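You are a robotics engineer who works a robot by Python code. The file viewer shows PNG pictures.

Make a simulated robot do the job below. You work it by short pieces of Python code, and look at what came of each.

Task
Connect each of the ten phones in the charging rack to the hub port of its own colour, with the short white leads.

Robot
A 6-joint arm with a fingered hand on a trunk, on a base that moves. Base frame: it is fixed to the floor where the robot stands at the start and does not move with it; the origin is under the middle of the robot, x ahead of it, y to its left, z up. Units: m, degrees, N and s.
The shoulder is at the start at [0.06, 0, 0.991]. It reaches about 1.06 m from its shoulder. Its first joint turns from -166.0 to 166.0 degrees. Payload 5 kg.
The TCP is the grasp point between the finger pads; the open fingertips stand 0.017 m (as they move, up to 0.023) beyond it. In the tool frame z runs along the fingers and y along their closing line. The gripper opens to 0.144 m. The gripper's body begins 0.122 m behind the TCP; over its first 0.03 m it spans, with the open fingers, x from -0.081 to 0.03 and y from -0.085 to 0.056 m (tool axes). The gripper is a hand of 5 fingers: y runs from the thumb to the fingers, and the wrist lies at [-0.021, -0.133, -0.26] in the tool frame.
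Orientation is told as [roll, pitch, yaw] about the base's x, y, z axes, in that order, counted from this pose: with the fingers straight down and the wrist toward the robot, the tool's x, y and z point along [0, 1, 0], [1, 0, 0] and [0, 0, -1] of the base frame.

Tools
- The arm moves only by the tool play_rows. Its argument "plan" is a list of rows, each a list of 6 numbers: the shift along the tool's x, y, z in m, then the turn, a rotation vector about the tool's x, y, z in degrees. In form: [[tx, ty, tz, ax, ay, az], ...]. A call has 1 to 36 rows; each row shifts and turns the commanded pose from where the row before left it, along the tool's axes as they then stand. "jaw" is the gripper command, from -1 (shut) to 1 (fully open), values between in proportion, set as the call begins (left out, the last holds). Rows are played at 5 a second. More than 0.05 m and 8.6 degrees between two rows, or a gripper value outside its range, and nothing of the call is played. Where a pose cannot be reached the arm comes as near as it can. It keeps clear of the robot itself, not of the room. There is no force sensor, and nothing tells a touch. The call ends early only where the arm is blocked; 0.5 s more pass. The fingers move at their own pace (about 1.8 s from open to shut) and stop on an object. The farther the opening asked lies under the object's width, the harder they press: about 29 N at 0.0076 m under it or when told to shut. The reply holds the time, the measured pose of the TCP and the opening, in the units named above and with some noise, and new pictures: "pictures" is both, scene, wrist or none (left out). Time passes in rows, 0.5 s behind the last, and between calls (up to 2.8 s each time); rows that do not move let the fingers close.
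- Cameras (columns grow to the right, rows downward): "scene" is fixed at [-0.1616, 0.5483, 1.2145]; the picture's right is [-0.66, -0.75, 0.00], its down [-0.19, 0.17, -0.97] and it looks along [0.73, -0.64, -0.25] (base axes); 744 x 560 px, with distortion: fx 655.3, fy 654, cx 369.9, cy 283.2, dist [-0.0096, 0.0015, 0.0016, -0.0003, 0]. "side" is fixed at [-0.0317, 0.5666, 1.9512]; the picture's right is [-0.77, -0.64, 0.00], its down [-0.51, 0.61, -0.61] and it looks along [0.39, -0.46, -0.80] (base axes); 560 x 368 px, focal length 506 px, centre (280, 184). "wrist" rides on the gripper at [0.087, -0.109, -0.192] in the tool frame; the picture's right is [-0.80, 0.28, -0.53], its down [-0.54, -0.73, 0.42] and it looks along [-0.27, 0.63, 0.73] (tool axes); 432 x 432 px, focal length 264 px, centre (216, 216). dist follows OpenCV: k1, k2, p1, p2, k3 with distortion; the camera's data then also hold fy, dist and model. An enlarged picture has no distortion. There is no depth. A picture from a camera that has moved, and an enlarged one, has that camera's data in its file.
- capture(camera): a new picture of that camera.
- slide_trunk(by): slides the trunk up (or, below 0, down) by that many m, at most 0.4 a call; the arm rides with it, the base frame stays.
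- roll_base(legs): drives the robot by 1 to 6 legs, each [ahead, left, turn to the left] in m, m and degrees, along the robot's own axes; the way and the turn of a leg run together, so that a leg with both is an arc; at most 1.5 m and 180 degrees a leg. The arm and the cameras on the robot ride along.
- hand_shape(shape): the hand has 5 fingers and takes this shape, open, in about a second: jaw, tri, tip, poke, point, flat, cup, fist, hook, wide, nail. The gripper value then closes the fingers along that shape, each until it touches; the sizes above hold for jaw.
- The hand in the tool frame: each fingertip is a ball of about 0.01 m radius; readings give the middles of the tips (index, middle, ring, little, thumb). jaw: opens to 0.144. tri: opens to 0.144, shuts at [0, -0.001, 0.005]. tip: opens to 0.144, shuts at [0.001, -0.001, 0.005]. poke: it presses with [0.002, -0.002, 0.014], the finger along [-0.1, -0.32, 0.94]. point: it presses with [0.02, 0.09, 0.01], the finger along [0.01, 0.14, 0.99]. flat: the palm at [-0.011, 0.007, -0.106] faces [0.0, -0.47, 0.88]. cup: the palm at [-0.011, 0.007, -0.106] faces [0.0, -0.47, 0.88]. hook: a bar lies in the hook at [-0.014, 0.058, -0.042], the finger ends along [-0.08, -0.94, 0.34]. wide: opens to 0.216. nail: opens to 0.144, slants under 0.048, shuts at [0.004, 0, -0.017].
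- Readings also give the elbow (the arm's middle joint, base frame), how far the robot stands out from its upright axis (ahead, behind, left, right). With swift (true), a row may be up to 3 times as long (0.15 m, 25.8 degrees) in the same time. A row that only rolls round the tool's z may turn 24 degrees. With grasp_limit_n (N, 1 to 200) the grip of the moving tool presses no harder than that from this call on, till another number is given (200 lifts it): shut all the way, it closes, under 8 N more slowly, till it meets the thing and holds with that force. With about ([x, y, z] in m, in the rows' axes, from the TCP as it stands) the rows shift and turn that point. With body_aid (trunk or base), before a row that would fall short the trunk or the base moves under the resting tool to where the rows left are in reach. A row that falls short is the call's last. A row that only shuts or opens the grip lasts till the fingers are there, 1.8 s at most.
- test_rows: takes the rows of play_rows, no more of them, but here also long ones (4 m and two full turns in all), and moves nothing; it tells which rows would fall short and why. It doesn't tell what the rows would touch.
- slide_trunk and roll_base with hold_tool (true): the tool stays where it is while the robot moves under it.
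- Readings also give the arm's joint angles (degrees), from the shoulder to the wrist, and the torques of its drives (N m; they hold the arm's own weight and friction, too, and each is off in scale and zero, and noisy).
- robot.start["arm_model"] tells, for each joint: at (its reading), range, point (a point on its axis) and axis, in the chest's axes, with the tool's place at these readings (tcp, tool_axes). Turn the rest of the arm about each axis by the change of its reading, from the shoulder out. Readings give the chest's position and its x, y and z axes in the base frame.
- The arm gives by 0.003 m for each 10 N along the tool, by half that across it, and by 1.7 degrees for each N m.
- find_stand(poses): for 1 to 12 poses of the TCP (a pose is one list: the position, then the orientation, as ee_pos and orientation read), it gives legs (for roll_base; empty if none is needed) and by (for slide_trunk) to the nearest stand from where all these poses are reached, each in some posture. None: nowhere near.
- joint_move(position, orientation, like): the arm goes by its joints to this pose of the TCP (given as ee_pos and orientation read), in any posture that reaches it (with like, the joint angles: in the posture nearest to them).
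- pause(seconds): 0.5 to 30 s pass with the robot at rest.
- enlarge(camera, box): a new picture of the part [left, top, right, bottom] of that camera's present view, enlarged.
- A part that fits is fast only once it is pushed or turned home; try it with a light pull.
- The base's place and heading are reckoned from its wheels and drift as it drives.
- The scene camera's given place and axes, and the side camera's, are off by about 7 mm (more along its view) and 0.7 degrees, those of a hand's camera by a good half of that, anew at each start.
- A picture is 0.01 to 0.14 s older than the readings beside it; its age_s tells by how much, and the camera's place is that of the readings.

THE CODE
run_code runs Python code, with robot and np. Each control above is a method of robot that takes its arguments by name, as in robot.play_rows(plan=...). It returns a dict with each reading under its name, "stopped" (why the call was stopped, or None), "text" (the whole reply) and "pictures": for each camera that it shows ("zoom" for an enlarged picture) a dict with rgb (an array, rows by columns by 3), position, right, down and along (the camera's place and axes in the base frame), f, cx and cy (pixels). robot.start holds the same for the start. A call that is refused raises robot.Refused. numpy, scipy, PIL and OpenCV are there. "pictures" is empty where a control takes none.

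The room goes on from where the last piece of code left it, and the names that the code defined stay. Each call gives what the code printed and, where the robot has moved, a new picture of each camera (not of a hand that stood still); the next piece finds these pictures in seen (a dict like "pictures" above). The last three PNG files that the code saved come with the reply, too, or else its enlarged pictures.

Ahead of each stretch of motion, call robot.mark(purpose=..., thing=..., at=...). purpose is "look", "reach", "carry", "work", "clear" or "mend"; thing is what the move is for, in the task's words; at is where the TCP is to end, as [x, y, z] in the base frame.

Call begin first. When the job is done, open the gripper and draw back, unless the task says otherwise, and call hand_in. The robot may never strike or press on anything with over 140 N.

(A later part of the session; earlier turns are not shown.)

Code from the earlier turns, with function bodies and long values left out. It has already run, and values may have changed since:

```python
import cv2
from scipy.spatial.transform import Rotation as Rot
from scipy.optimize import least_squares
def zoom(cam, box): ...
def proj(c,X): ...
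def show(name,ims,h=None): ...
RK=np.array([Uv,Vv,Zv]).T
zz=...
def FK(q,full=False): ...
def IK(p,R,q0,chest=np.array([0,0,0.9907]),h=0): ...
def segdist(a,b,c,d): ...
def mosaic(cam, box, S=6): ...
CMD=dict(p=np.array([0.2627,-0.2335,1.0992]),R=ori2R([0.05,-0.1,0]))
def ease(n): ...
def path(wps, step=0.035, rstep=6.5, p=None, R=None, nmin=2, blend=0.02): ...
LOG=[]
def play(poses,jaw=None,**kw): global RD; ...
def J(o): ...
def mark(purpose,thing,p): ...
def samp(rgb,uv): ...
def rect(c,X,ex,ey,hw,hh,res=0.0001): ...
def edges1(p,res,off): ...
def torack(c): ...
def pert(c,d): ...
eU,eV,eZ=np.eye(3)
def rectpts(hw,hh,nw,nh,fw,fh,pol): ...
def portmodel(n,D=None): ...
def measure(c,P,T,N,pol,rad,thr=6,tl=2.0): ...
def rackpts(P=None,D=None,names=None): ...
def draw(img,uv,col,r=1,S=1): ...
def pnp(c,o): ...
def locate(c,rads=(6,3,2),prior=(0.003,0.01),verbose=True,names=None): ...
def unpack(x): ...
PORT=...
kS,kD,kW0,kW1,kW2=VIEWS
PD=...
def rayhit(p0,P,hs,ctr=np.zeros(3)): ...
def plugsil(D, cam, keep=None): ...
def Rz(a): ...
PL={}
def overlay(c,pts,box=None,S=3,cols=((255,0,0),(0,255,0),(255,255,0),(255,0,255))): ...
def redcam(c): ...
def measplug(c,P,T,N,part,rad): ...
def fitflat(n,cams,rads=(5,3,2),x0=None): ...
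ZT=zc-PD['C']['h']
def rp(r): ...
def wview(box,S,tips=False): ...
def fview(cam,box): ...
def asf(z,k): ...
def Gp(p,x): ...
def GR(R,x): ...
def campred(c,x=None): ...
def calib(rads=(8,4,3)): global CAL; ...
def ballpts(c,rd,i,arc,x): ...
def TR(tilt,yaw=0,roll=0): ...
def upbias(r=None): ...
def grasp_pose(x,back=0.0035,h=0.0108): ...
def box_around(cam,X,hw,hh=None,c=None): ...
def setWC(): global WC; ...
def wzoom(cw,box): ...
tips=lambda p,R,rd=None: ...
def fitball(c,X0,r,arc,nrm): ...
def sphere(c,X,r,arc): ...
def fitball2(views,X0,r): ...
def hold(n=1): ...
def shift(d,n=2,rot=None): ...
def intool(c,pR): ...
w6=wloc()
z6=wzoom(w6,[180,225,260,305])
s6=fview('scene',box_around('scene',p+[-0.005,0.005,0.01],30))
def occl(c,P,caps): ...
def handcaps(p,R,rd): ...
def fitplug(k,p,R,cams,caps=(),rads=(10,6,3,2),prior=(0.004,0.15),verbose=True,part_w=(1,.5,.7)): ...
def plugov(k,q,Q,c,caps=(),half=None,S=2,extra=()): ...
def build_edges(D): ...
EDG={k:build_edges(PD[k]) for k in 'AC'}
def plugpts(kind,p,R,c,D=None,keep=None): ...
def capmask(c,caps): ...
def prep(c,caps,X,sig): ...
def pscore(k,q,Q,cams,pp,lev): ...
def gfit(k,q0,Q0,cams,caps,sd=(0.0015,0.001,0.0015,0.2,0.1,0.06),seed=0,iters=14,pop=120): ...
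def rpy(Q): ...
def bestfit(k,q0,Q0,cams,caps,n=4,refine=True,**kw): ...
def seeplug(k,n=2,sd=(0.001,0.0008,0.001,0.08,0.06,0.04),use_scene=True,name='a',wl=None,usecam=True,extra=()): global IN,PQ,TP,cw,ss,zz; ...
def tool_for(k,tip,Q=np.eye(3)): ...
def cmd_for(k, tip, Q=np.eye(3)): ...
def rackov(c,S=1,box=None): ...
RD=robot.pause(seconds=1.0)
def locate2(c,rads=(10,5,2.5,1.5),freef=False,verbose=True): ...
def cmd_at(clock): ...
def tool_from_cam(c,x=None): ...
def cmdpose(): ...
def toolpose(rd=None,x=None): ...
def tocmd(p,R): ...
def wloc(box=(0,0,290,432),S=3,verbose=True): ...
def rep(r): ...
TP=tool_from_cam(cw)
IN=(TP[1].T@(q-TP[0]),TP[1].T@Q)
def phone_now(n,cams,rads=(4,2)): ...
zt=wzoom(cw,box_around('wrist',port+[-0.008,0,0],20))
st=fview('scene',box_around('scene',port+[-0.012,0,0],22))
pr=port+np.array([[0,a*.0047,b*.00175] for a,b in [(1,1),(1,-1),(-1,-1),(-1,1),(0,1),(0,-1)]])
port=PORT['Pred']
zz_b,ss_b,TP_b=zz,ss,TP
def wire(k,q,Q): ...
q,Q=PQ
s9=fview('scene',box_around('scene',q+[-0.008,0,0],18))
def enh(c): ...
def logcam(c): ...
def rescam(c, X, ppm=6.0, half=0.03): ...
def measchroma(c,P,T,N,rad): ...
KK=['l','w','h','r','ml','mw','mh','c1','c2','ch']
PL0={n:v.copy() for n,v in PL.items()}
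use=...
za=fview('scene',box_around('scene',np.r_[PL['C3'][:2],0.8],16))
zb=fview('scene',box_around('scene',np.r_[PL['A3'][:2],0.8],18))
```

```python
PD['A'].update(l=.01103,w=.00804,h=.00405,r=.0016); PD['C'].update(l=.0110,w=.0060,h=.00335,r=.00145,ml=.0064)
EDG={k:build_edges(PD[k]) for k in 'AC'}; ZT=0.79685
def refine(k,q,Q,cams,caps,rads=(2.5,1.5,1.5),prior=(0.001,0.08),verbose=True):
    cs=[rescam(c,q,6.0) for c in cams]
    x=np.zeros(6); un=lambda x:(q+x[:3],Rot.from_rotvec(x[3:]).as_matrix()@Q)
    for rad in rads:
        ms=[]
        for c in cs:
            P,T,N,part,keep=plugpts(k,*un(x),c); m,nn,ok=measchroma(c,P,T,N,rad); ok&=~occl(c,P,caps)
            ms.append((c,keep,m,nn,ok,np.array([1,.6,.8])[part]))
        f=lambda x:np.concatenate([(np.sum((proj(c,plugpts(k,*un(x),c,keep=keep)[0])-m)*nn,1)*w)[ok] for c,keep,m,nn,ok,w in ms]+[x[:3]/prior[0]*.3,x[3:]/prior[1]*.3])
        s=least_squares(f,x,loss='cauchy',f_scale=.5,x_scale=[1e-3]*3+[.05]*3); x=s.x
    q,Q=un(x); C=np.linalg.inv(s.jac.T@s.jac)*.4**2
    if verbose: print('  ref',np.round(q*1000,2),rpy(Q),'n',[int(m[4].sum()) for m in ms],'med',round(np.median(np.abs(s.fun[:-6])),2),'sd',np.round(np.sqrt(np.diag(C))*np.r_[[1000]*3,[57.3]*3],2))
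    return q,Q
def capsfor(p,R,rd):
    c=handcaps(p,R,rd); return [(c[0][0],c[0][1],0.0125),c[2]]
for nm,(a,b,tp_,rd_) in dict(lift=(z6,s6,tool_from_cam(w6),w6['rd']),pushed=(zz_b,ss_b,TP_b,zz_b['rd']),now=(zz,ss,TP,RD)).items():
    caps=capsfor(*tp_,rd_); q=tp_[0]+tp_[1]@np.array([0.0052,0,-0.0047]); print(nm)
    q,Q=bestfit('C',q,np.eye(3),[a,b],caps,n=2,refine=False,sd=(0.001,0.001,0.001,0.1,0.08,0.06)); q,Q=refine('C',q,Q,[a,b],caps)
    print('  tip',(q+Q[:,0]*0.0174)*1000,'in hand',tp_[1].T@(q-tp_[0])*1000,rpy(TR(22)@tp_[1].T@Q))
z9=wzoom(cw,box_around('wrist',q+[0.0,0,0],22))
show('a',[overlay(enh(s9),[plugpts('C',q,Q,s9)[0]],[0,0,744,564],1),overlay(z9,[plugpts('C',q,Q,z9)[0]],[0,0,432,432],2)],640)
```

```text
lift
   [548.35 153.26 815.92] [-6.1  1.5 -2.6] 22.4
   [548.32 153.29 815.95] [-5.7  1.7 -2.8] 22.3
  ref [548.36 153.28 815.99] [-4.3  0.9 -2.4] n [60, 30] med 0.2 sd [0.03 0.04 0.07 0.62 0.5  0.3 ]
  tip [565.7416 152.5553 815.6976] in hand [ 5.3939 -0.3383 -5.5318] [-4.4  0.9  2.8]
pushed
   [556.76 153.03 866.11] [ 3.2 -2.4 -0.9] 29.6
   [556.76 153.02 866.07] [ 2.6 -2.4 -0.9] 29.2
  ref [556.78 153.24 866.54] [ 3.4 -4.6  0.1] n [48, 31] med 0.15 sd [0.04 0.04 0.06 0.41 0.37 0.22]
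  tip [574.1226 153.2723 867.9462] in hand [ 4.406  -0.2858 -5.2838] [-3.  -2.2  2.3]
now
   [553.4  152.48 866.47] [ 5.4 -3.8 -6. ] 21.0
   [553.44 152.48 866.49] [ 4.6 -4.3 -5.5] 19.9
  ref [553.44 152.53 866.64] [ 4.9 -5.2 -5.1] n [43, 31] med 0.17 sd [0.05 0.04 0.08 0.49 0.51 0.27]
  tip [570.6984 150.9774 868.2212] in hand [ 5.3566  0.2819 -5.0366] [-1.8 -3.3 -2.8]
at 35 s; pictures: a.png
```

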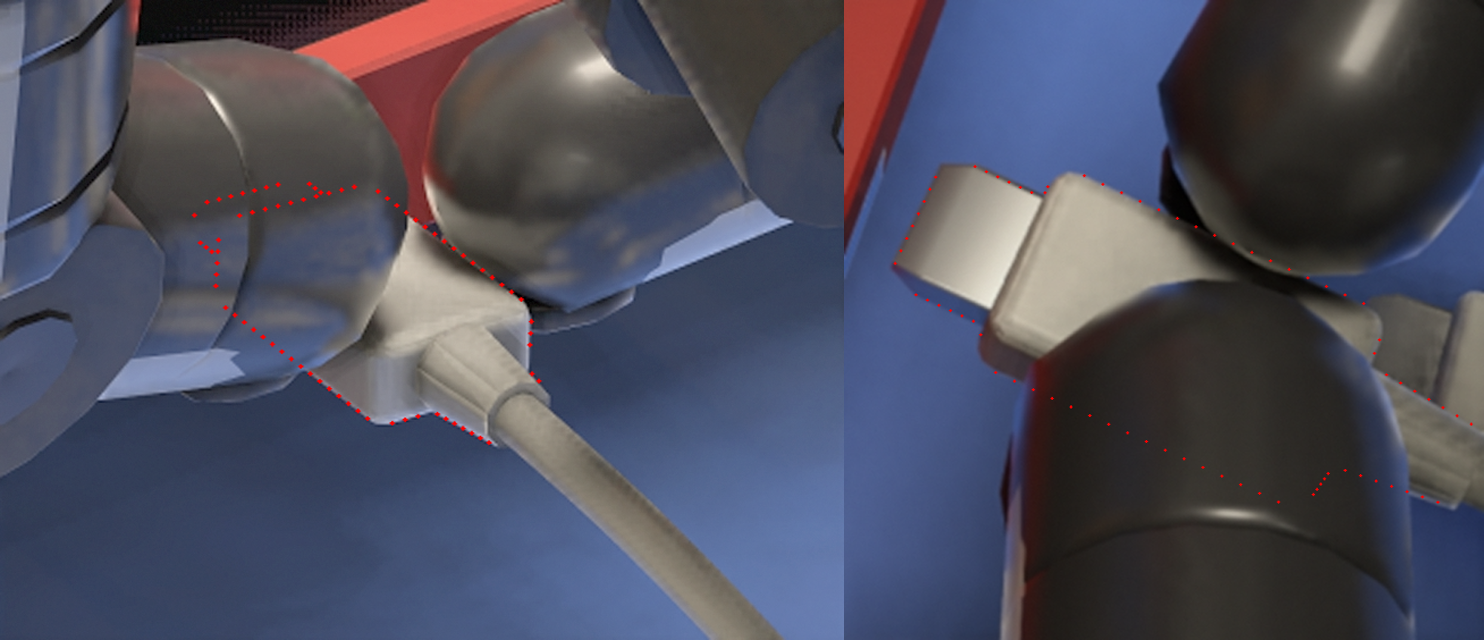

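```python
def seeplug(k,n=2,sd=(0.001,0.0008,0.001,0.08,0.06,0.05),use_scene=True,name='a',wl=None,extra=(),h=420):
    global IN,cw,zz,ss,PQ,TP,TIP
    cw=wloc() if wl is None else wl; p,R=tool_from_cam(cw); TP=(p,R)
    q=p+R@IN[0]; Q=R@IN[1]
    zz=wzoom(cw,box_around('wrist',q+[0.0,0,0],32)); cams=[zz]
    ss=fview('scene',box_around('scene',q,34))
    if use_scene: cams.append(ss)
    caps=capsfor(p,R,RD)
    q,Q=bestfit(k,q,Q,cams,caps,n=n,refine=False,sd=sd); q,Q=refine(k,q,Q,cams,caps)
    IN=(R.T@(q-p),R.T@Q); PQ=(q,Q); TIP=q+Q[:,0]*(PD[k]['l']+PD[k]['ml'])
    print('in hand',np.round(IN[0]*1000,2),rpy(TR(22)@IN[1]),'tip',np.round(TIP*1000,2),'tool-cmd',np.round((p-cmdpose()[0])*1000,2))
    if name: show(name,[plugov(k,q,Q,zz,caps[:1],S=2,extra=extra),plugov(k,q,Q,enh(ss),caps[:1],S=1,extra=extra)],h)
IN=(TP[1].T@(q-TP[0]),TP[1].T@Q)
t1=cmd_for('C',port+[-0.003,0,0])
mark('work','narrow plug into the red phone',t1[0])
r=play(path([t1],nmin=4),pictures='none')
seeplug('C'); print((TIP-port)*1000)
```

```text
t 36.6 stop None cmd [550.3 152.6 859. ] open 0.0031 tips [  4.7  12.2 -14.5   4.9 -14.9 -17.5] tq [1.45, -27.92, 0.16, -18.28, -2.46, -0.55, -0.01] chz 0.8709
loc n 287 inl 280 med 0.24 d [-1.54 -0.5   0.51] [-0.14 -0.08  0.14] df 0.0 sd [0.04 0.04 0.05]
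   [553.18 152.34 866.34] [-1.   1.  -0.6] 20.6
   [553.16 152.28 866.25] [-0.8  1.3 -0.4] 20.2
  ref [553.19 152.33 866.32] [-0.5  0.9 -0.3] n [52, 31] med 0.24 sd [0.03 0.04 0.07 0.46 0.41 0.29]
in hand [ 5.21  0.32 -4.78] [-1.9 -2.4 -3.4] tip [570.59 152.23 866.05] tool-cmd [-0.48  0.06  1.14]
[-3.3374 -0.3851  0.2152]
at 37 s; pictures: scene, wrist, side, a.png
```

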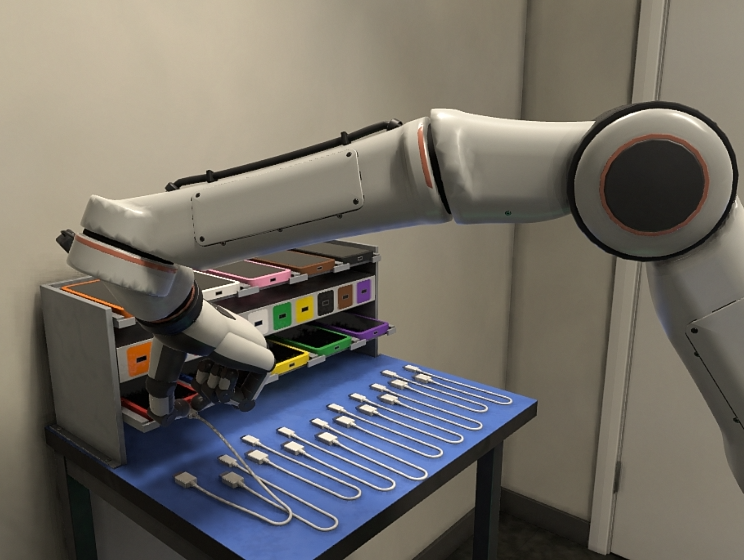

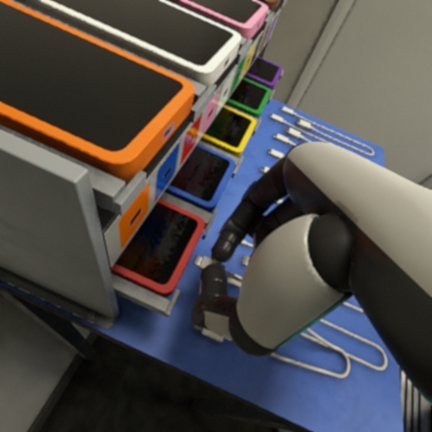

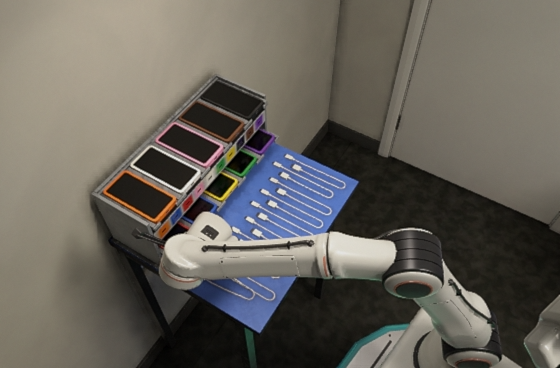

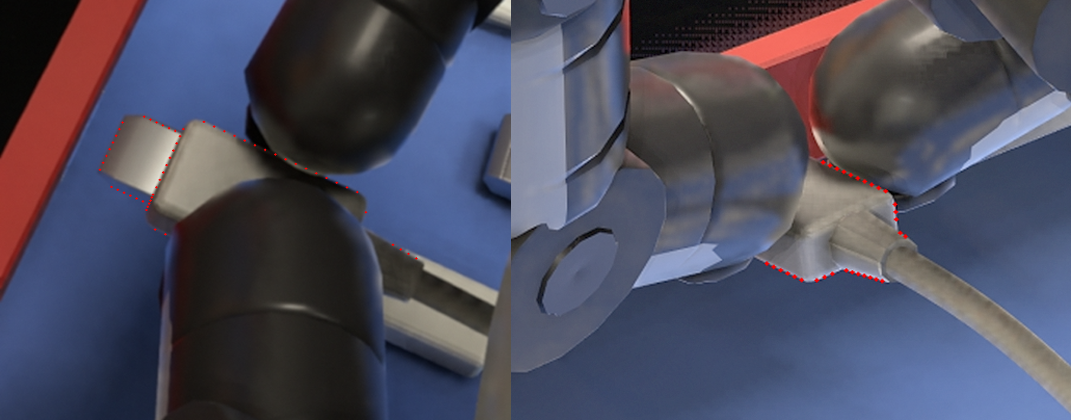

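```python
e=port-TIP; e[2]-=0.0001
a1=CMD['p']+RK@np.array([0.0015,e[1],e[2]]); a2=CMD['p']+RK@np.array([e[0]+0.003,e[1],e[2]])
mark('work','narrow plug into the red phone',a2)
r=play(path([(a1,CMD['R']),(a2,CMD['R'])],nmin=6,blend=0.0),pictures='none')
seeplug('C',sd=(0.002,0.0008,0.001,0.08,0.06,0.05)); print((TIP-port)*1000)
```

```text
t 38.3 stop None cmd [556.6 153.  858.7] open 0.0023 tips [  6.8  12.9 -14.5   3.1 -14.2 -17. ] tq [-0.11, -29.0, 0.16, -19.69, -2.76, -1.98, 0.1] chz 0.8709
loc n 240 inl 201 med 0.2 d [ 0.48 -0.72 -0.43] [0.01 0.08 0.05] df 0.0 sd [0.05 0.06 0.06]
   [563.33 152.48 864.38] [ 2.9  1.3 -1.1] -1.3
   [563.33 152.48 864.42] [ 3.7  0.9 -1.1] -1.4
  ref [563.38 152.58 864.76] [ 4.3 -1.9 -0.1] n [21, 8] med 0.25 sd [0.04 0.13 0.24 1.17 1.59 0.81]
in hand [ 7.84 -0.07 -3.92] [ 2.7 -5.2 -2.9] tip [580.77 152.55 865.32] tool-cmd [ 0.58 -0.58 -0.14]
[ 6.8455 -0.0613 -0.5164]
at 39 s; pictures: scene, wrist, side, a.png
```

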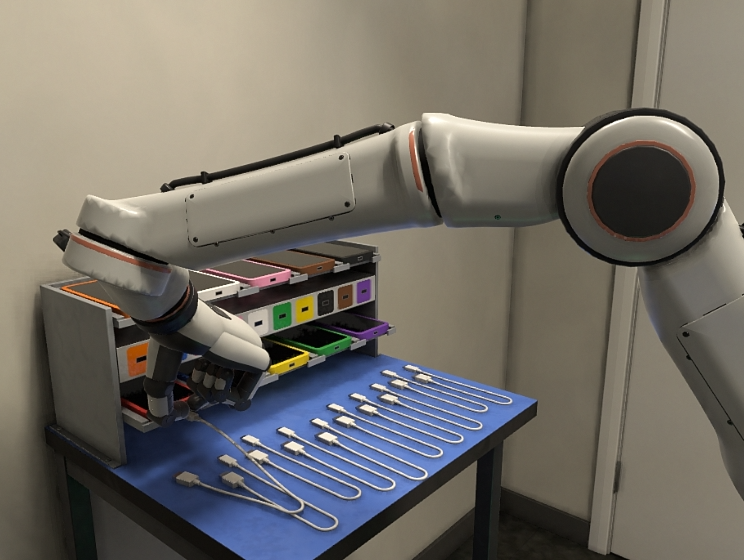

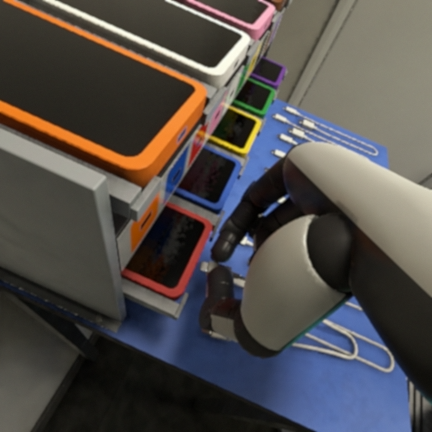

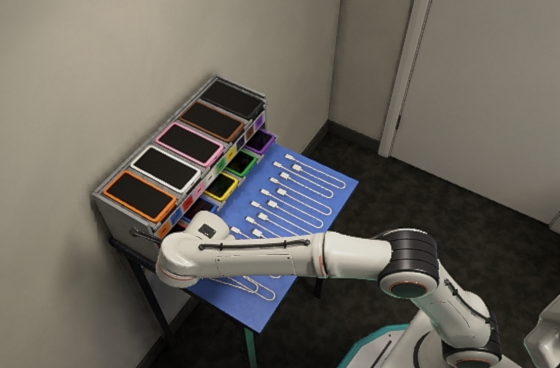

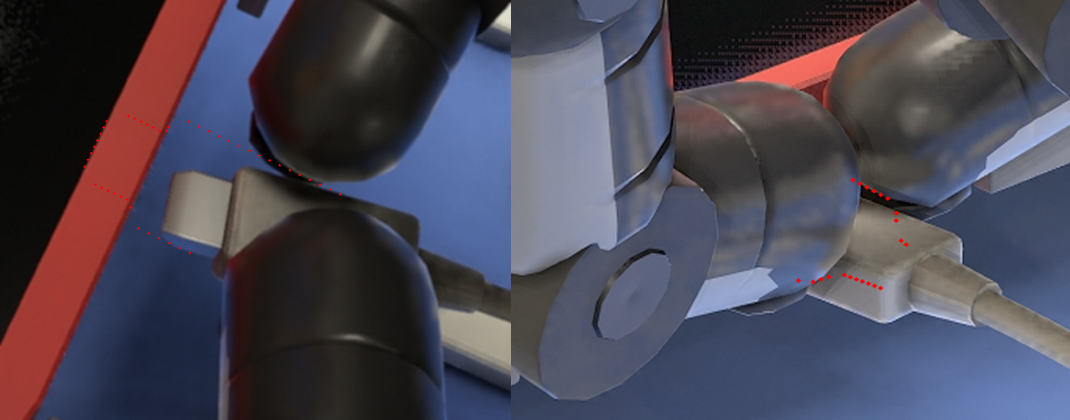

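```python
p,R=TP; caps=capsfor(p,R,RD)
q0=np.array([0.5525,0.152,0.8635]); Q0=Rot.from_euler('xyz',[0,5,14],degrees=True).as_matrix()
q,Q=bestfit('C',q0,Q0,[zz,ss],caps,n=3,refine=False,sd=(0.002,0.0015,0.0015,0.15,0.15,0.12)); q,Q=refine('C',q,Q,[zz,ss],caps)
print((q+Q[:,0]*0.0174-port)*1000, R.T@(q-p)*1000, tips(p,R)*1000, phone_now('Pred',[cw])*[1000,1000,57.3])
z9=wzoom(cw,box_around('wrist',q+[0.006,0,0],24)); s9=fview('scene',box_around('scene',q+[0.0,0,0],26))
show('a',[overlay(enh(s9),[plugpts('C',q,Q,s9)[0]],[0,0,744,564],1),overlay(z9,[plugpts('C',q,Q,z9)[0],pr],[0,0,432,432],2)],640)
for l in LOG[-8:]: print(l[1]['clock'],l[1]['joint torques'],l[1]['joint angles'])
```

```text
[554.06 151.88 862.81] [ 3.9 -4.6 11.2] 24.8
   [554.08 151.89 862.89] [ 3.6 -5.3 11.4] 24.7
   [554.07 151.88 862.83] [ 3.4 -4.8 11.1] 24.6
  ref [553.95 151.8  862.77] [ 3.5 -5.  11.4] n [47, 38] med 0.14 sd [0.04 0.03 0.04 0.3  0.25 0.19]
[-2.9853  2.6298 -1.5421] [-1.7443  0.2982 -5.0869] [[559.6525 139.1229 874.0418]
 [553.9957 165.9251 876.0401]] [-0.0045  0.0737  0.1657]
27.7 [1.67, -26.1, -0.11, -14.02, -1.64, 0.01, -0.26] [-35.2, 32.6, 0.0, 79.7, -70.7, 92.5, 115.9]
29.0 [0.45, -28.58, 0.38, -17.33, -2.61, -0.27, -0.1] [-35.8, 29.7, 0.0, 81.6, -71.1, 94.0, 114.9]
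29.8 [1.4, -29.3, 0.58, -17.16, -2.49, -0.31, -0.02] [-35.8, 29.7, 0.0, 81.5, -71.1, 94.1, 114.9]
31.4 [0.72, -27.98, 0.11, -17.39, -2.38, -0.65, 0.03] [-33.4, 23.3, 0.0, 82.4, -64.5, 89.5, 111.4]
34.0 [2.54, -27.31, 0.47, -18.09, -2.87, -0.88, 0.01] [-33.4, 23.6, 0.0, 82.2, -65.1, 88.3, 111.8]
35.4 [1.23, -27.44, -0.05, -18.2, -2.49, -0.5, -0.07] [-33.6, 22.9, 0.0, 83.2, -65.1, 88.0, 112.3]
36.6 [1.45, -27.92, 0.16, -18.28, -2.46, -0.55, -0.01] [-33.8, 25.4, 0.0, 79.5, -68.2, 92.9, 101.7]
38.3 [-0.11, -29.0, 0.16, -19.69, -2.76, -1.98, 0.1] [-33.6, 26.4, 0.0, 78.1, -68.2, 93.1, 101.4]
at 39 s; pictures: a.png
```

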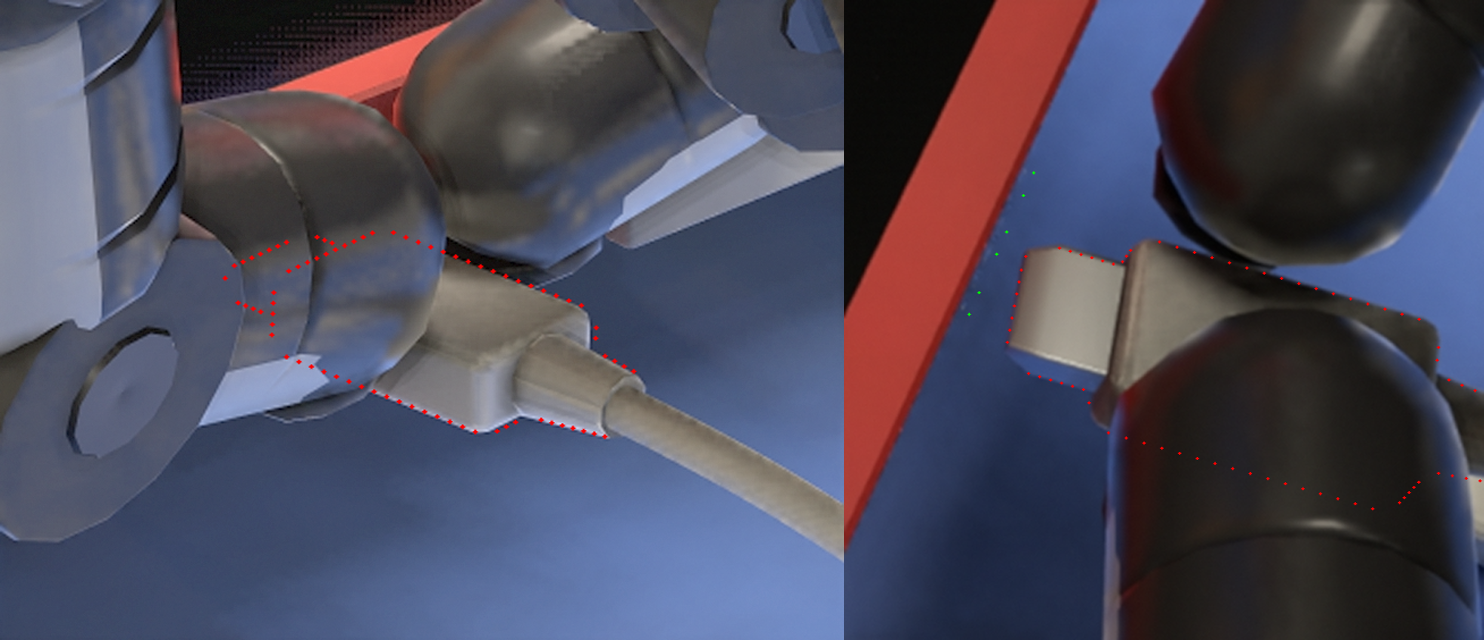

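```python
IN=(R.T@(q-p),R.T@Q)
def topview(cams,u=(0.32,0.60),v=(-0.30,0.23),z=None,res=0.0005,marks=()):
    z=z or ZT+0.004; o=[]
    for c in cams:
        X=np.array([(u[0]+u[1])/2,(v[0]+v[1])/2,z]); im=rect(c,X,-eV,-eU,(v[1]-v[0])/2,(u[1]-u[0])/2,res).clip(0,255).astype(np.uint8).copy()
        for uu in np.arange(np.ceil(u[0]*20)/20,u[1],.05):
            y=int((u[1]-uu)/res); cv2.line(im,(0,y),(8,y),(255,255,0),1); cv2.putText(im,'%d'%round(uu*1000),(10,y+4),0,.4,(255,255,0),1)
        for vv in np.arange(np.ceil(v[0]*20)/20,v[1],.05):
            x=int((v[1]-vv)/res); cv2.line(im,(x,0),(x,8),(255,255,0),1); cv2.putText(im,'%d'%round(vv*1000),(x-12,22),0,.4,(255,255,0),1)
        for m in marks: cv2.circle(im,(int((v[1]-m[1])/res),int((u[1]-m[0])/res)),3,(255,0,0),-1)
        o.append(im)
    return o
st=fview('scene',[150,400,362,560])
show('a',[st]+topview([st],v=(0.0,0.23)),560)
```

```text
at 39 s; pictures: a.png
```

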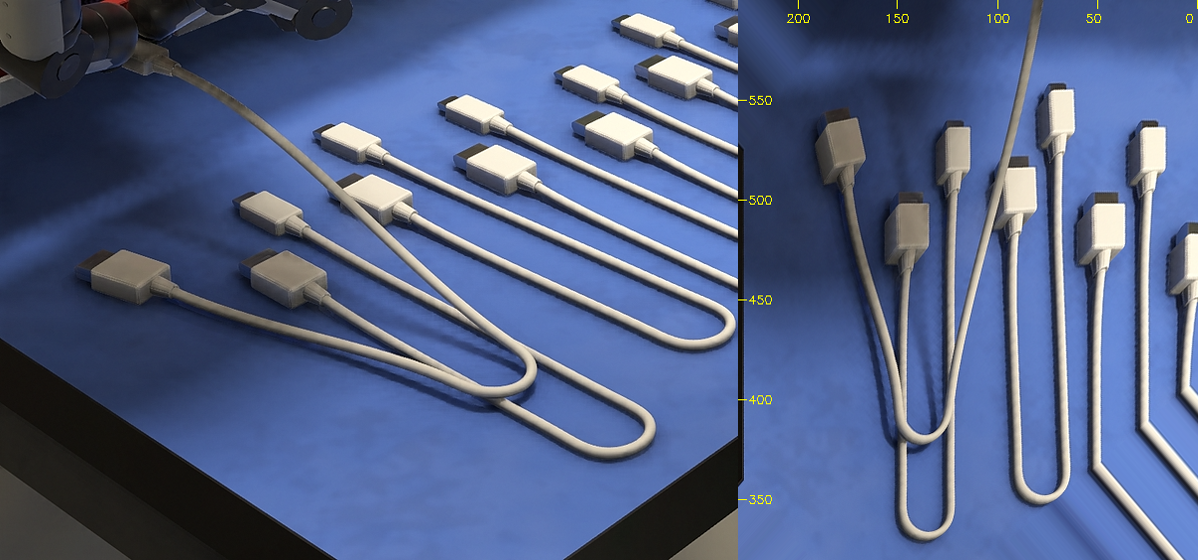

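```python
Rd=TR(21,-9); Qd=Rd@IN[1]; print(rpy(Qd))
def tool_at(center,R): return center-R@IN[0],R
c1=tocmd(*tool_at(np.array([0.545,0.15,0.858]),cmdpose()[1]))
c2=tocmd(*tool_at(np.array([0.545,0.149,0.825]),Rd)); c3=tocmd(*tool_at(np.array([0.5555,0.1485,0.808]),Rd)); c4=tocmd(*tool_at(np.array([0.5555,0.1485,ZT+0.0036]),Rd))
mark('mend','narrow plug of a white lead',c4[0])
r=play(path([c1,c2,c3,c4],step=0.01,rstep=3,blend=0.004),pictures='none')
r=play(hold(2),jaw=J(0.02),pictures='none')
cw=wloc(); p,R=tool_from_cam(cw); TP=(p,R); print(p*1000,tips(p,R)*1000)
q0=np.array([0.5555,0.1485,ZT+PD['C']['h']]); zz=wzoom(cw,box_around('wrist',q0,36)); ss=fview('scene',box_around('scene',q0,40)); caps=capsfor(p,R,RD)
q,Q=bestfit('C',q0,np.eye(3),[zz,ss],caps,n=2,refine=False,sd=(0.002,0.002,0.0003,0.02,0.02,0.12)); q,Q=refine('C',q,Q,[zz,ss],caps)
show('a',[plugov('C',q,Q,zz,caps[:1],S=2,half=200),plugov('C',q,Q,enh(ss),caps[:1],S=1,half=300)],480)
```

```text
[ 1.5 -7.  -0.2]
t 41.3 stop None cmd [559.  148.3 796.3] open 0.0028 tips [  4.9  11.3 -16.5  -0.7 -15.4 -17.3] tq [0.86, -29.99, 0.06, -15.57, -2.16, -0.31, -0.02] chz 0.871
t 43.2 stop None cmd [559.  148.3 796.3] open 0.0203 tips [  4.3  20.8 -14.6   2.9 -20.3 -18.3] tq [1.43, -30.98, 0.86, -16.89, -2.57, -0.32, -0.05] chz 0.8709
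loc n 152 inl 135 med 0.17 d [-0.48 -1.23 -0.37] [-0.    0.1   0.04] df 0.0 sd [0.06 0.05 0.09]
[558.8515 146.8442 795.7918] [[554.5842 126.4095 810.9081]
 [558.2247 167.4223 814.    ]]
   [555.35 147.42 800.78] [1.9 1.6 1.1] 16.3
   [555.25 147.24 800.57] [1.  0.  1.5] 15.7
  ref [555.58 147.25 800.73] [2.  1.5 1.3] n [34, 37] med 0.26 sd [0.05 0.04 0.05 0.52 0.39 0.23]
at 43 s; pictures: scene, wrist, side, a.png
```

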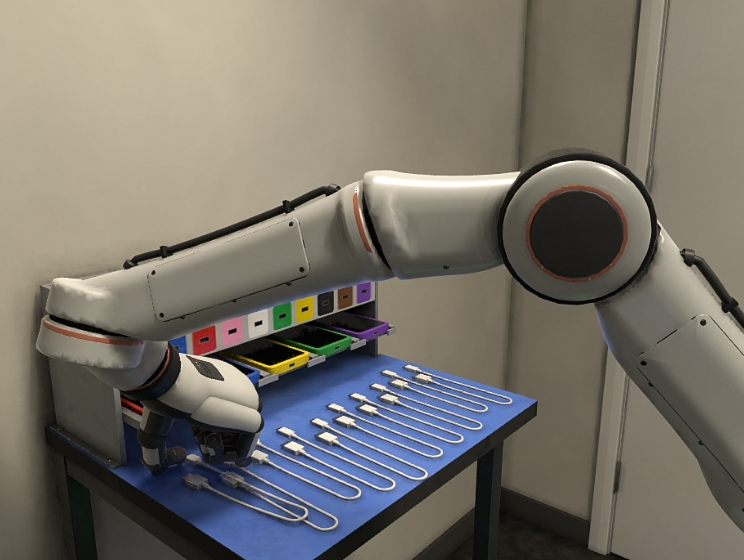

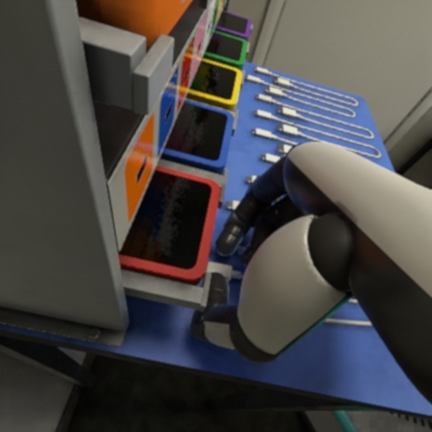

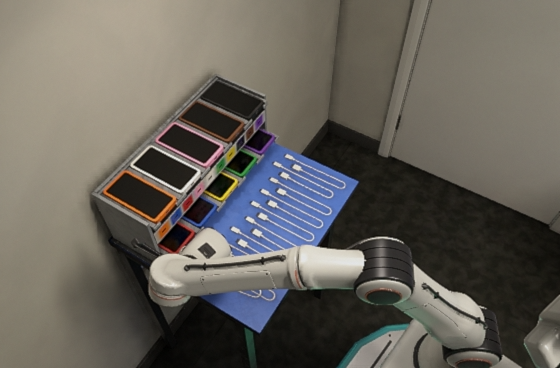

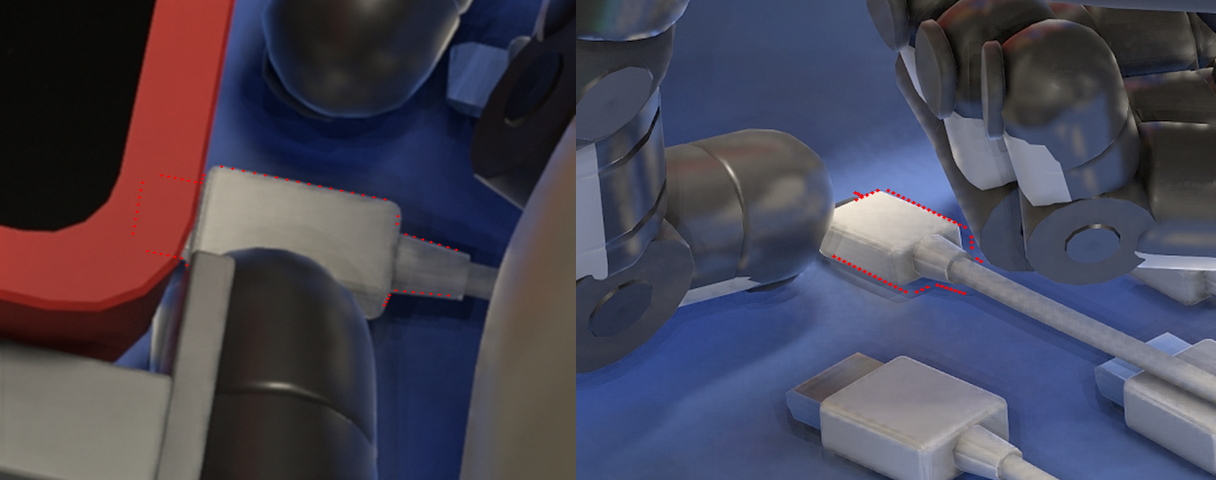

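```python
def rackocc(c,P):
    o=np.zeros(len(P),bool)
    for lo,hi in [((0.5735,-0.275,0.855),(0.75,0.2,0.8726)),((0.6078,-0.275,0.975),(0.75,0.2,0.9928)),((0.616,-0.275,0.903),(0.75,0.2,0.947))]:
        lo,hi=np.array(lo),np.array(hi); o|=rayhit(c['p'],P,(hi-lo)/2,(hi+lo)/2)
    for v0,v1 in [(0.1795,0.203)]+[(0.1055-0.09426*i-0.0205,0.1055-0.09426*i+0.0205) for i in range(4)]+[(-0.275,-0.251)]:
        for lo,hi in [((0.568,v0,0.854),(0.5735,v1,0.8635)),((0.6023,v0,0.974),(0.6078,v1,0.9837))]:
            lo,hi=np.array(lo),np.array(hi); o|=rayhit(c['p'],P,(hi-lo)/2,(hi+lo)/2)
    return o
_occl0=occl
def occl(c,P,caps): return _occl0(c,P,caps)|rackocc(c,P)
_capmask0=capmask
def prep(c,caps,X,sig):
    im=np.log(c['rgb'].astype(np.float32)+25)
    mm=c['f']/np.linalg.norm(X-c['p'])/1000; out=[]
    for s in sig:
        k=max(s*mm,1.); g=cv2.GaussianBlur(im,(0,0),k)
        out.append((cv2.Sobel(g,cv2.CV_32F,1,0,ksize=3)/8*k,cv2.Sobel(g,cv2.CV_32F,0,1,ksize=3)/8*k))
    m=_capmask0(c,caps); h,w=m.shape
    ys,xs=np.mgrid[2:h:4,2:w:4]; d=np.stack([(xs+.5-c['cx'])/c['f'],(ys+.5-c['cy'])/c['f'],np.ones_like(xs)],-1).reshape(-1,3)@c['R']
    P=c['p']+d*((X[2]-c['p'][2])/d[:,2])[:,None]
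    ro=cv2.resize(rackocc(c,P).reshape(ys.shape).astype(np.uint8),(w,h),interpolation=cv2.INTER_NEAREST)
    return out,np.maximum(m,cv2.dilate(ro,np.ones((5,5),np.uint8)))
q,Q=bestfit('C',q0+[0,-0.001,0.001],np.eye(3),[zz,ss],caps,n=3,refine=False,sd=(0.002,0.002,0.001,0.15,0.1,0.08)); q,Q=refine('C',q,Q,[zz,ss],caps)
show('a',[plugov('C',q,Q,zz,caps[:1],S=2,half=150),plugov('C',q,Q,enh(ss),caps[:1],S=2,half=180)],480)
```

```text
[555.56 147.69 801.15] [ 2.   5.3 -0.4] 27.2
   [555.65 147.68 801.1 ] [ 2.   5.3 -0.5] 27.1
   [555.56 147.72 801.16] [ 2.1  5.3 -0.4] 27.0
  ref [555.28 147.14 800.57] [ 1.4  7.9 -2.5] n [36, 36] med 0.18 sd [0.04 0.04 0.04 0.37 0.29 0.24]
at 43 s; pictures: a.png
```

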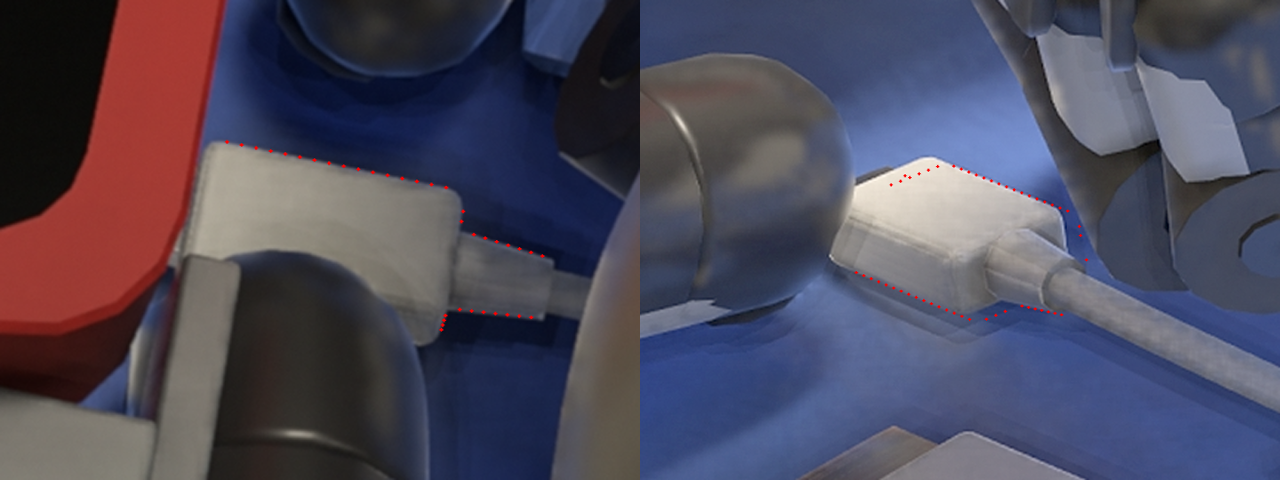

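```python
for rl in (-30,-15):
    q,Q=bestfit('C',q0+[0,0.0005,0.002],Rot.from_euler('xy',[rl,3],degrees=True).as_matrix(),[zz,ss],caps,n=2,refine=False,sd=(0.0015,0.0015,0.001,0.1,0.08,0.08))
q,Q=refine('C',q,Q,[zz,ss],caps)
show('a',[plugov('C',q,Q,zz,caps[:1],S=2,half=150),plugov('C',q,Q,enh(ss),caps[:1],S=2,half=180)],480)
```

```text
[555.19 146.47 799.25] [-37.8   5.   -1.1] 12.8
   [555.67 148.03 802.13] [-14.2  11.6  -4.7] 12.3
   [555.6  147.73 801.15] [ 1.8  5.3 -0.2] 24.0
   [555.51 147.79 801.19] [ 1.   5.4 -0.3] 23.9
  ref [555.28 147.14 800.57] [ 1.5  7.8 -2.5] n [36, 38] med 0.19 sd [0.04 0.04 0.04 0.36 0.3  0.24]
at 43 s; pictures: a.png
```

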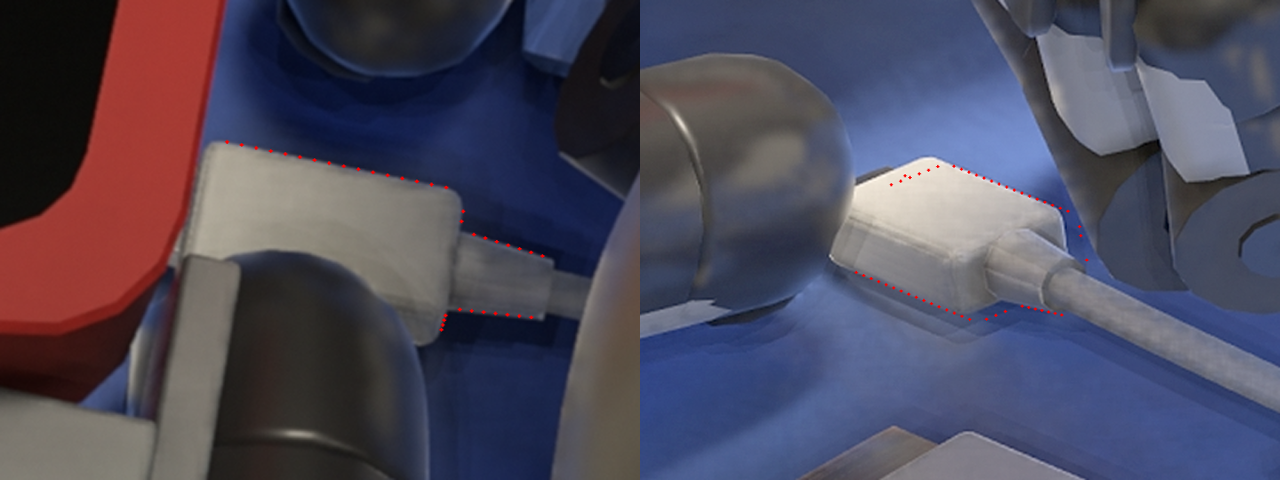

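```python
TILT=22; MID=np.array([0.0038,-0.0005,-0.017])
def grasp_pose(x,back=0.005,zt=0.7880,tilt=None):
    R=TR(tilt or TILT,np.degrees(x[2])); c=np.r_[x[:2],0]-back*Rz(x[2])[:,0]; p=c-R@MID
    p[2]=zt+(TR(22)@MID)[2]-(R@MID)[2]
    return p,R
g,Rg=grasp_pose(np.array([0.5553,0.1475,np.radians(-1)])); print(g)
tg=tocmd(g,Rg); up=tocmd(g+[0,0,0.005],Rg)
mark('mend','narrow plug of a white lead',tg[0])
r=play(path([up],nmin=3)+path([tg],p=up[0],R=up[1],nmin=3),pictures='none')
r=play(hold(4),jaw=-1,grasp_limit_n=10,pictures='none')
IN=(np.array([0.0058,0,-0.0095]),TR(22).T)
seeplug('C',sd=(0.001,0.001,0.001,0.08,0.08,0.05))
```

```text
[0.5531 0.147  0.788 ]
t 44.6 stop None cmd [553.1 147.  788. ] open 0.0206 tips [  4.3  20.  -15.7   2.9 -20.3 -18.3] tq [-0.68, -26.07, -0.09, -13.83, -1.52, 0.0, -0.24] chz 0.871
t 45.9 stop None cmd [553.1 147.  788. ] open 0.008 tips [  4.6  11.5 -17.4   4.4 -16.7 -19.3] tq [1.41, -27.69, 0.41, -15.54, -2.14, -0.15, -0.08] chz 0.8709
loc n 220 inl 191 med 0.23 d [-0.85 -0.78  1.07] [0.02 0.11 0.05] df 0.0 sd [0.07 0.05 0.05]
   [555.5  147.33 800.67] [1.5 4.8 1.5] 13.5
   [555.52 147.4  800.76] [2.9 5.  1.5] 13.4
  ref [555.51 147.27 800.66] [2.5 3.4 2.1] n [53, 21] med 0.44 sd [0.03 0.06 0.07 0.77 0.52 0.31]
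in hand [ 6.12 -0.58 -8.82] [2.2 3.1 3.3] tip [572.87 147.91 799.62] tool-cmd [-0.06 -0.25  2.2 ]
at 46 s; pictures: scene, wrist, side, a.png
```

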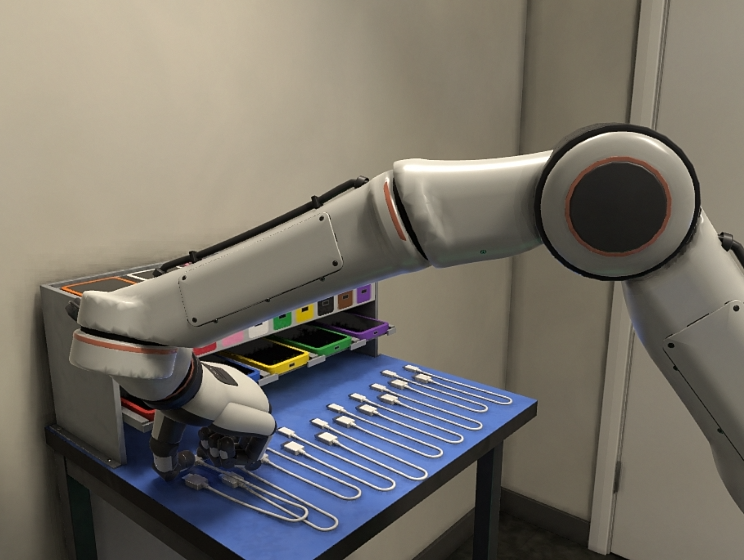

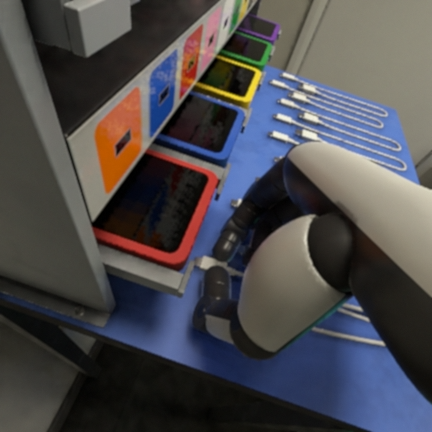

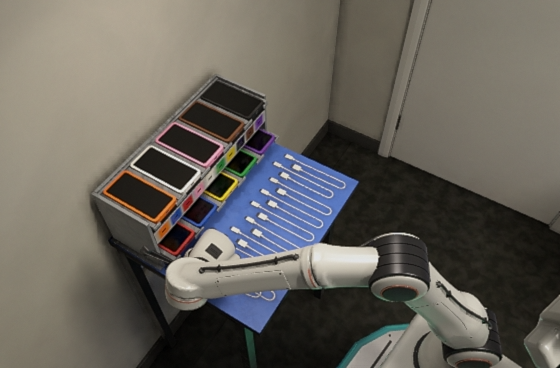

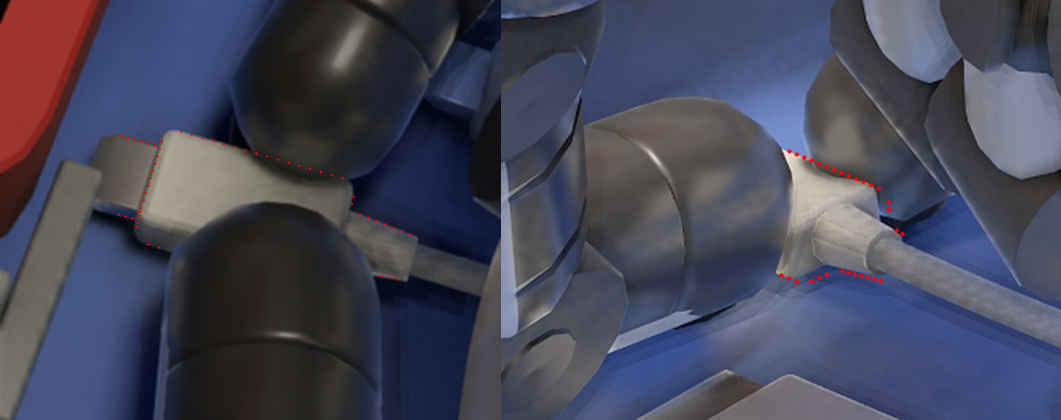

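```python
def feat(rgb):
    L=np.log(rgb.astype(np.float32)+15); r,g,b=L[...,0],L[...,1],L[...,2]
    return np.stack([(r+g+b)/3*1.0,(r-b)*1.7,(g-(r+b)/2)*1.7],-1)
def prep(c,caps,X,sig):
    im=feat(c['rgb']); mm=c['f']/np.linalg.norm(X-c['p'])/1000; out=[]
    for s in sig:
        k=max(s*mm,1.); g=cv2.GaussianBlur(im,(0,0),k)
        out.append((cv2.Sobel(g,cv2.CV_32F,1,0,ksize=3)/8*k,cv2.Sobel(g,cv2.CV_32F,0,1,ksize=3)/8*k))
    m=_capmask0(c,caps); h,w=m.shape
    ys,xs=np.mgrid[2:h:4,2:w:4]; d=np.stack([(xs+.5-c['cx'])/c['f'],(ys+.5-c['cy'])/c['f'],np.ones_like(xs)],-1).reshape(-1,3)@c['R']
    P=c['p']+d*(np.linalg.norm(X-c['p'])/np.linalg.norm(d,axis=1))[:,None] if c['p'][0]<0.2 else c['p']+d*((X[2]-c['p'][2])/d[:,2])[:,None]
    ro=cv2.resize(rackocc(c,P).reshape(ys.shape).astype(np.uint8),(w,h),interpolation=cv2.INTER_NEAREST)
    if c['p'][0]<0.2: ro*=0
    return out,np.maximum(m,cv2.dilate(ro,np.ones((5,5),np.uint8)))
def rescam(c,X,ppm=6.0,half=0.03):
    uv=proj(c,X); s=ppm*1000*((X-c['p'])@c['R'][2])/c['f']; n=int(2*half*1000*ppm)
    M=np.array([[s,0,n/2-s*uv[0]],[0,s,n/2-s*uv[1]]]); im=c['rgb']
    if s<.8: im=cv2.GaussianBlur(im,(0,0),0.35/s)
    rgb=cv2.warpAffine(im,M,(n,n),flags=cv2.INTER_CUBIC,borderMode=cv2.BORDER_REPLICATE)
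    k=dict(R=c['R'],p=c['p'],f=c['f']*s,cx=s*(c['cx']-.5)+M[0,2]+.5,cy=s*(c['cy']-.5)+M[1,2]+.5,raw=rgb)
    k['rgb']=80*feat(rgb); return k
p,R=TP; caps=capsfor(p,R,RD)
q,Q=bestfit('C',PQ[0]+[0,0.0003,0.0007],Rot.from_euler('xy',[-3,5],degrees=True).as_matrix(),[zz,ss],caps,n=4,refine=False,sd=(0.001,0.001,0.001,0.12,0.08,0.05)); q,Q=refine('C',q,Q,[zz,ss],caps)
F=feat(ss['rgb']); fv=np.clip(128+110*F[...,1],0,255).astype(np.uint8); sv=dict(ss,rgb=np.dstack([fv]*3))
show('a',[plugov('C',q,Q,zz,caps[:1],S=2,half=150),plugov('C',q,Q,enh(ss),caps[:1],S=2,half=160),plugov('C',q,Q,sv,caps[:1],S=2,half=160)],480)
```

```text
[555.69 147.55 800.85] [ 3.3  6.1 -0.2] 13.0
   [555.65 147.56 800.91] [ 3.   6.1 -0.3] 12.8
   [555.75 147.67 801.05] [1.5 5.7 0.1] 12.6
   [555.65 147.59 800.98] [ 2.6  5.9 -0.1] 12.5
  ref [555.79 147.15 800.46] [-0.7  6.   0.5] n [53, 28] med 0.31 sd [0.03 0.05 0.07 0.66 0.41 0.26]
at 46 s; pictures: a.png
```

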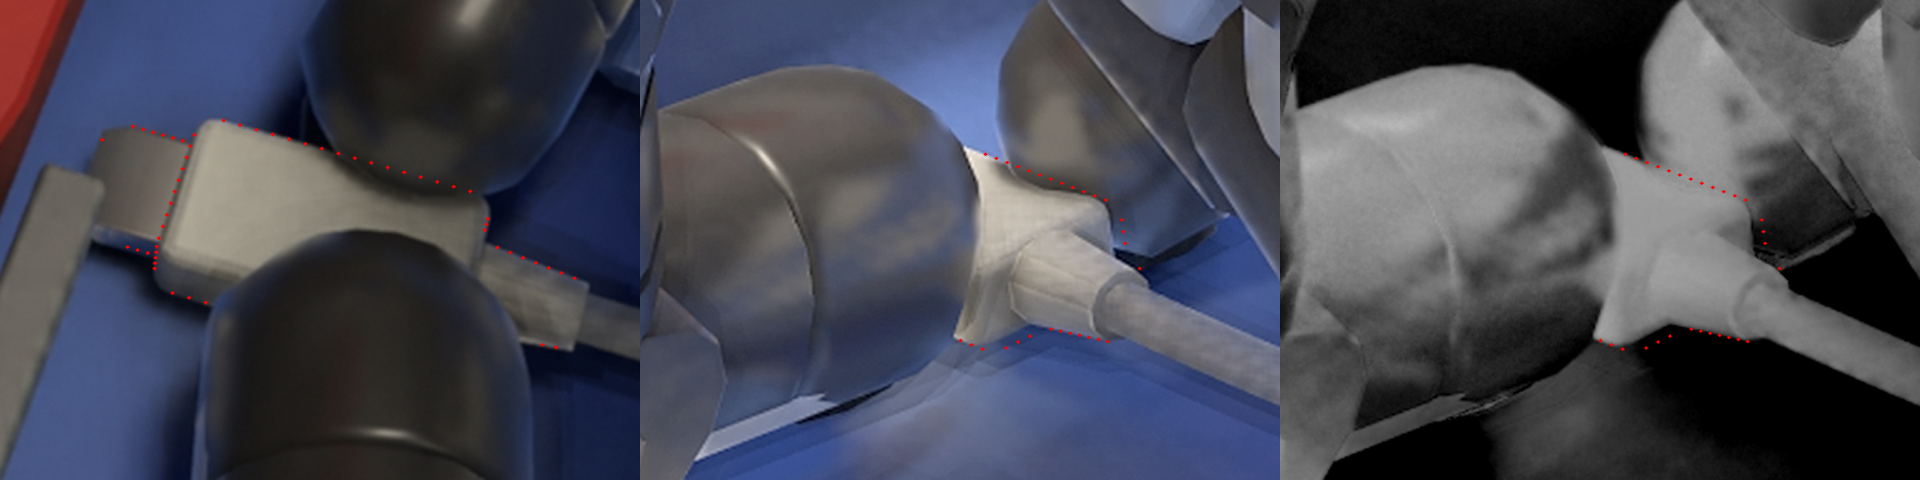

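```python
def offs(c,names):
    P,T,N,pol,ids=rackpts(names=names); m,n,ok=measure(c,P,T,N,pol,4)
    s=least_squares(lambda d:np.sum((proj(c,P)+d-m)*n,1)[ok],[0,0],loss='cauchy',f_scale=.5)
    mm=np.linalg.norm(P.mean(0)-c['p'])/c['f']*1000
    return np.round(s.x*mm,2),int(ok.sum())
for n in ['Horange','Pyellow','Pgreen','Hgreen']:
    for hw in (34,60):
        c=fview('scene',box_around('scene',PORT[n],hw)); print(n,hw,offs(c,[n]))
for n in ['C3','A4','C5']:
    c=fview('scene',box_around('scene',np.r_[PL[n][:2],0.8],34)); k=n[0]; qq=np.r_[PL[n][:2],ZT+PD[k]['h']]
    P,T,N,part,keep=plugpts(k,qq,Rz(PL[n][2]),c); c2=rescam(c,qq); m,nn,ok=measchroma(c2,P,T,N,4)
    s=least_squares(lambda d:np.sum((proj(c2,P)+d-m)*nn,1)[ok],[0,0],loss='cauchy',f_scale=.5); print(n,s.x/6)
print([ (n,offs(cw,[n])) for n in ['Pred','Pblue','Horange','Hblue','Hred','Pyellow','Pgreen']])
for n in ['C6','C7','C8','A8']:
    k=n[0]; qq=np.r_[PL[n][:2],ZT+PD[k]['h']]
    P,T,N,part,keep=plugpts(k,qq,Rz(PL[n][2]),cw); c=wzoom(cw,box_around('wrist',qq,32)); c2=rescam(c,qq); m,nn,ok=measchroma(c2,P,T,N,6)
    s=least_squares(lambda d:np.sum((proj(c2,P)+d-m)*nn,1)[ok],[0,0],loss='cauchy',f_scale=.5); print(n,s.x/6)
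print([(c,robot.capture(camera=c)['pictures'][c]['age_s']) for c in ('scene','wrist')])
```

```text
Horange 34 (array([ 5.45, -1.96]), 3)
Horange 60 (array([ 9.1 , -2.92]), 3)
Pyellow 34 (array([-0.  ,  0.05]), 29)
Pyellow 60 (array([-0.03,  0.03]), 31)
Pgreen 34 (array([0.01, 0.05]), 30)
Pgreen 60 (array([-0.02,  0.03]), 31)
Hgreen 34 (array([0.01, 0.04]), 19)
Hgreen 60 (array([ 0.07, -0.01]), 22)
C3 [-0.0902 -0.0163]
A4 [-0.0852 -0.0078]
C5 [-0.0922 -0.0547]
[('Pred', (array([-0.1 ,  0.06]), 30)), ('Pblue', (array([ 0.02, -0.15]), 30)), ('Horange', (array([ 0.12, -0.12]), 32)), ('Hblue', (array([ 0.07, -0.03]), 32)), ('Hred', (array([0.01, 0.08]), 32)), ('Pyellow', (array([ 0.08, -0.1 ]), 25)), ('Pgreen', (array([ 0.1 , -0.11]), 29))]
C6 [ 0.2308 -0.1462]
C7 [ 0.2338 -0.0762]
C8 [ 0.237  -0.3401]
A8 [ 0.3195 -0.3733]
[('scene', 0.117), ('wrist', 0.095)]
at 46 s; pictures: 472_zoom.png, 473_zoom.png, 474_zoom.png
```

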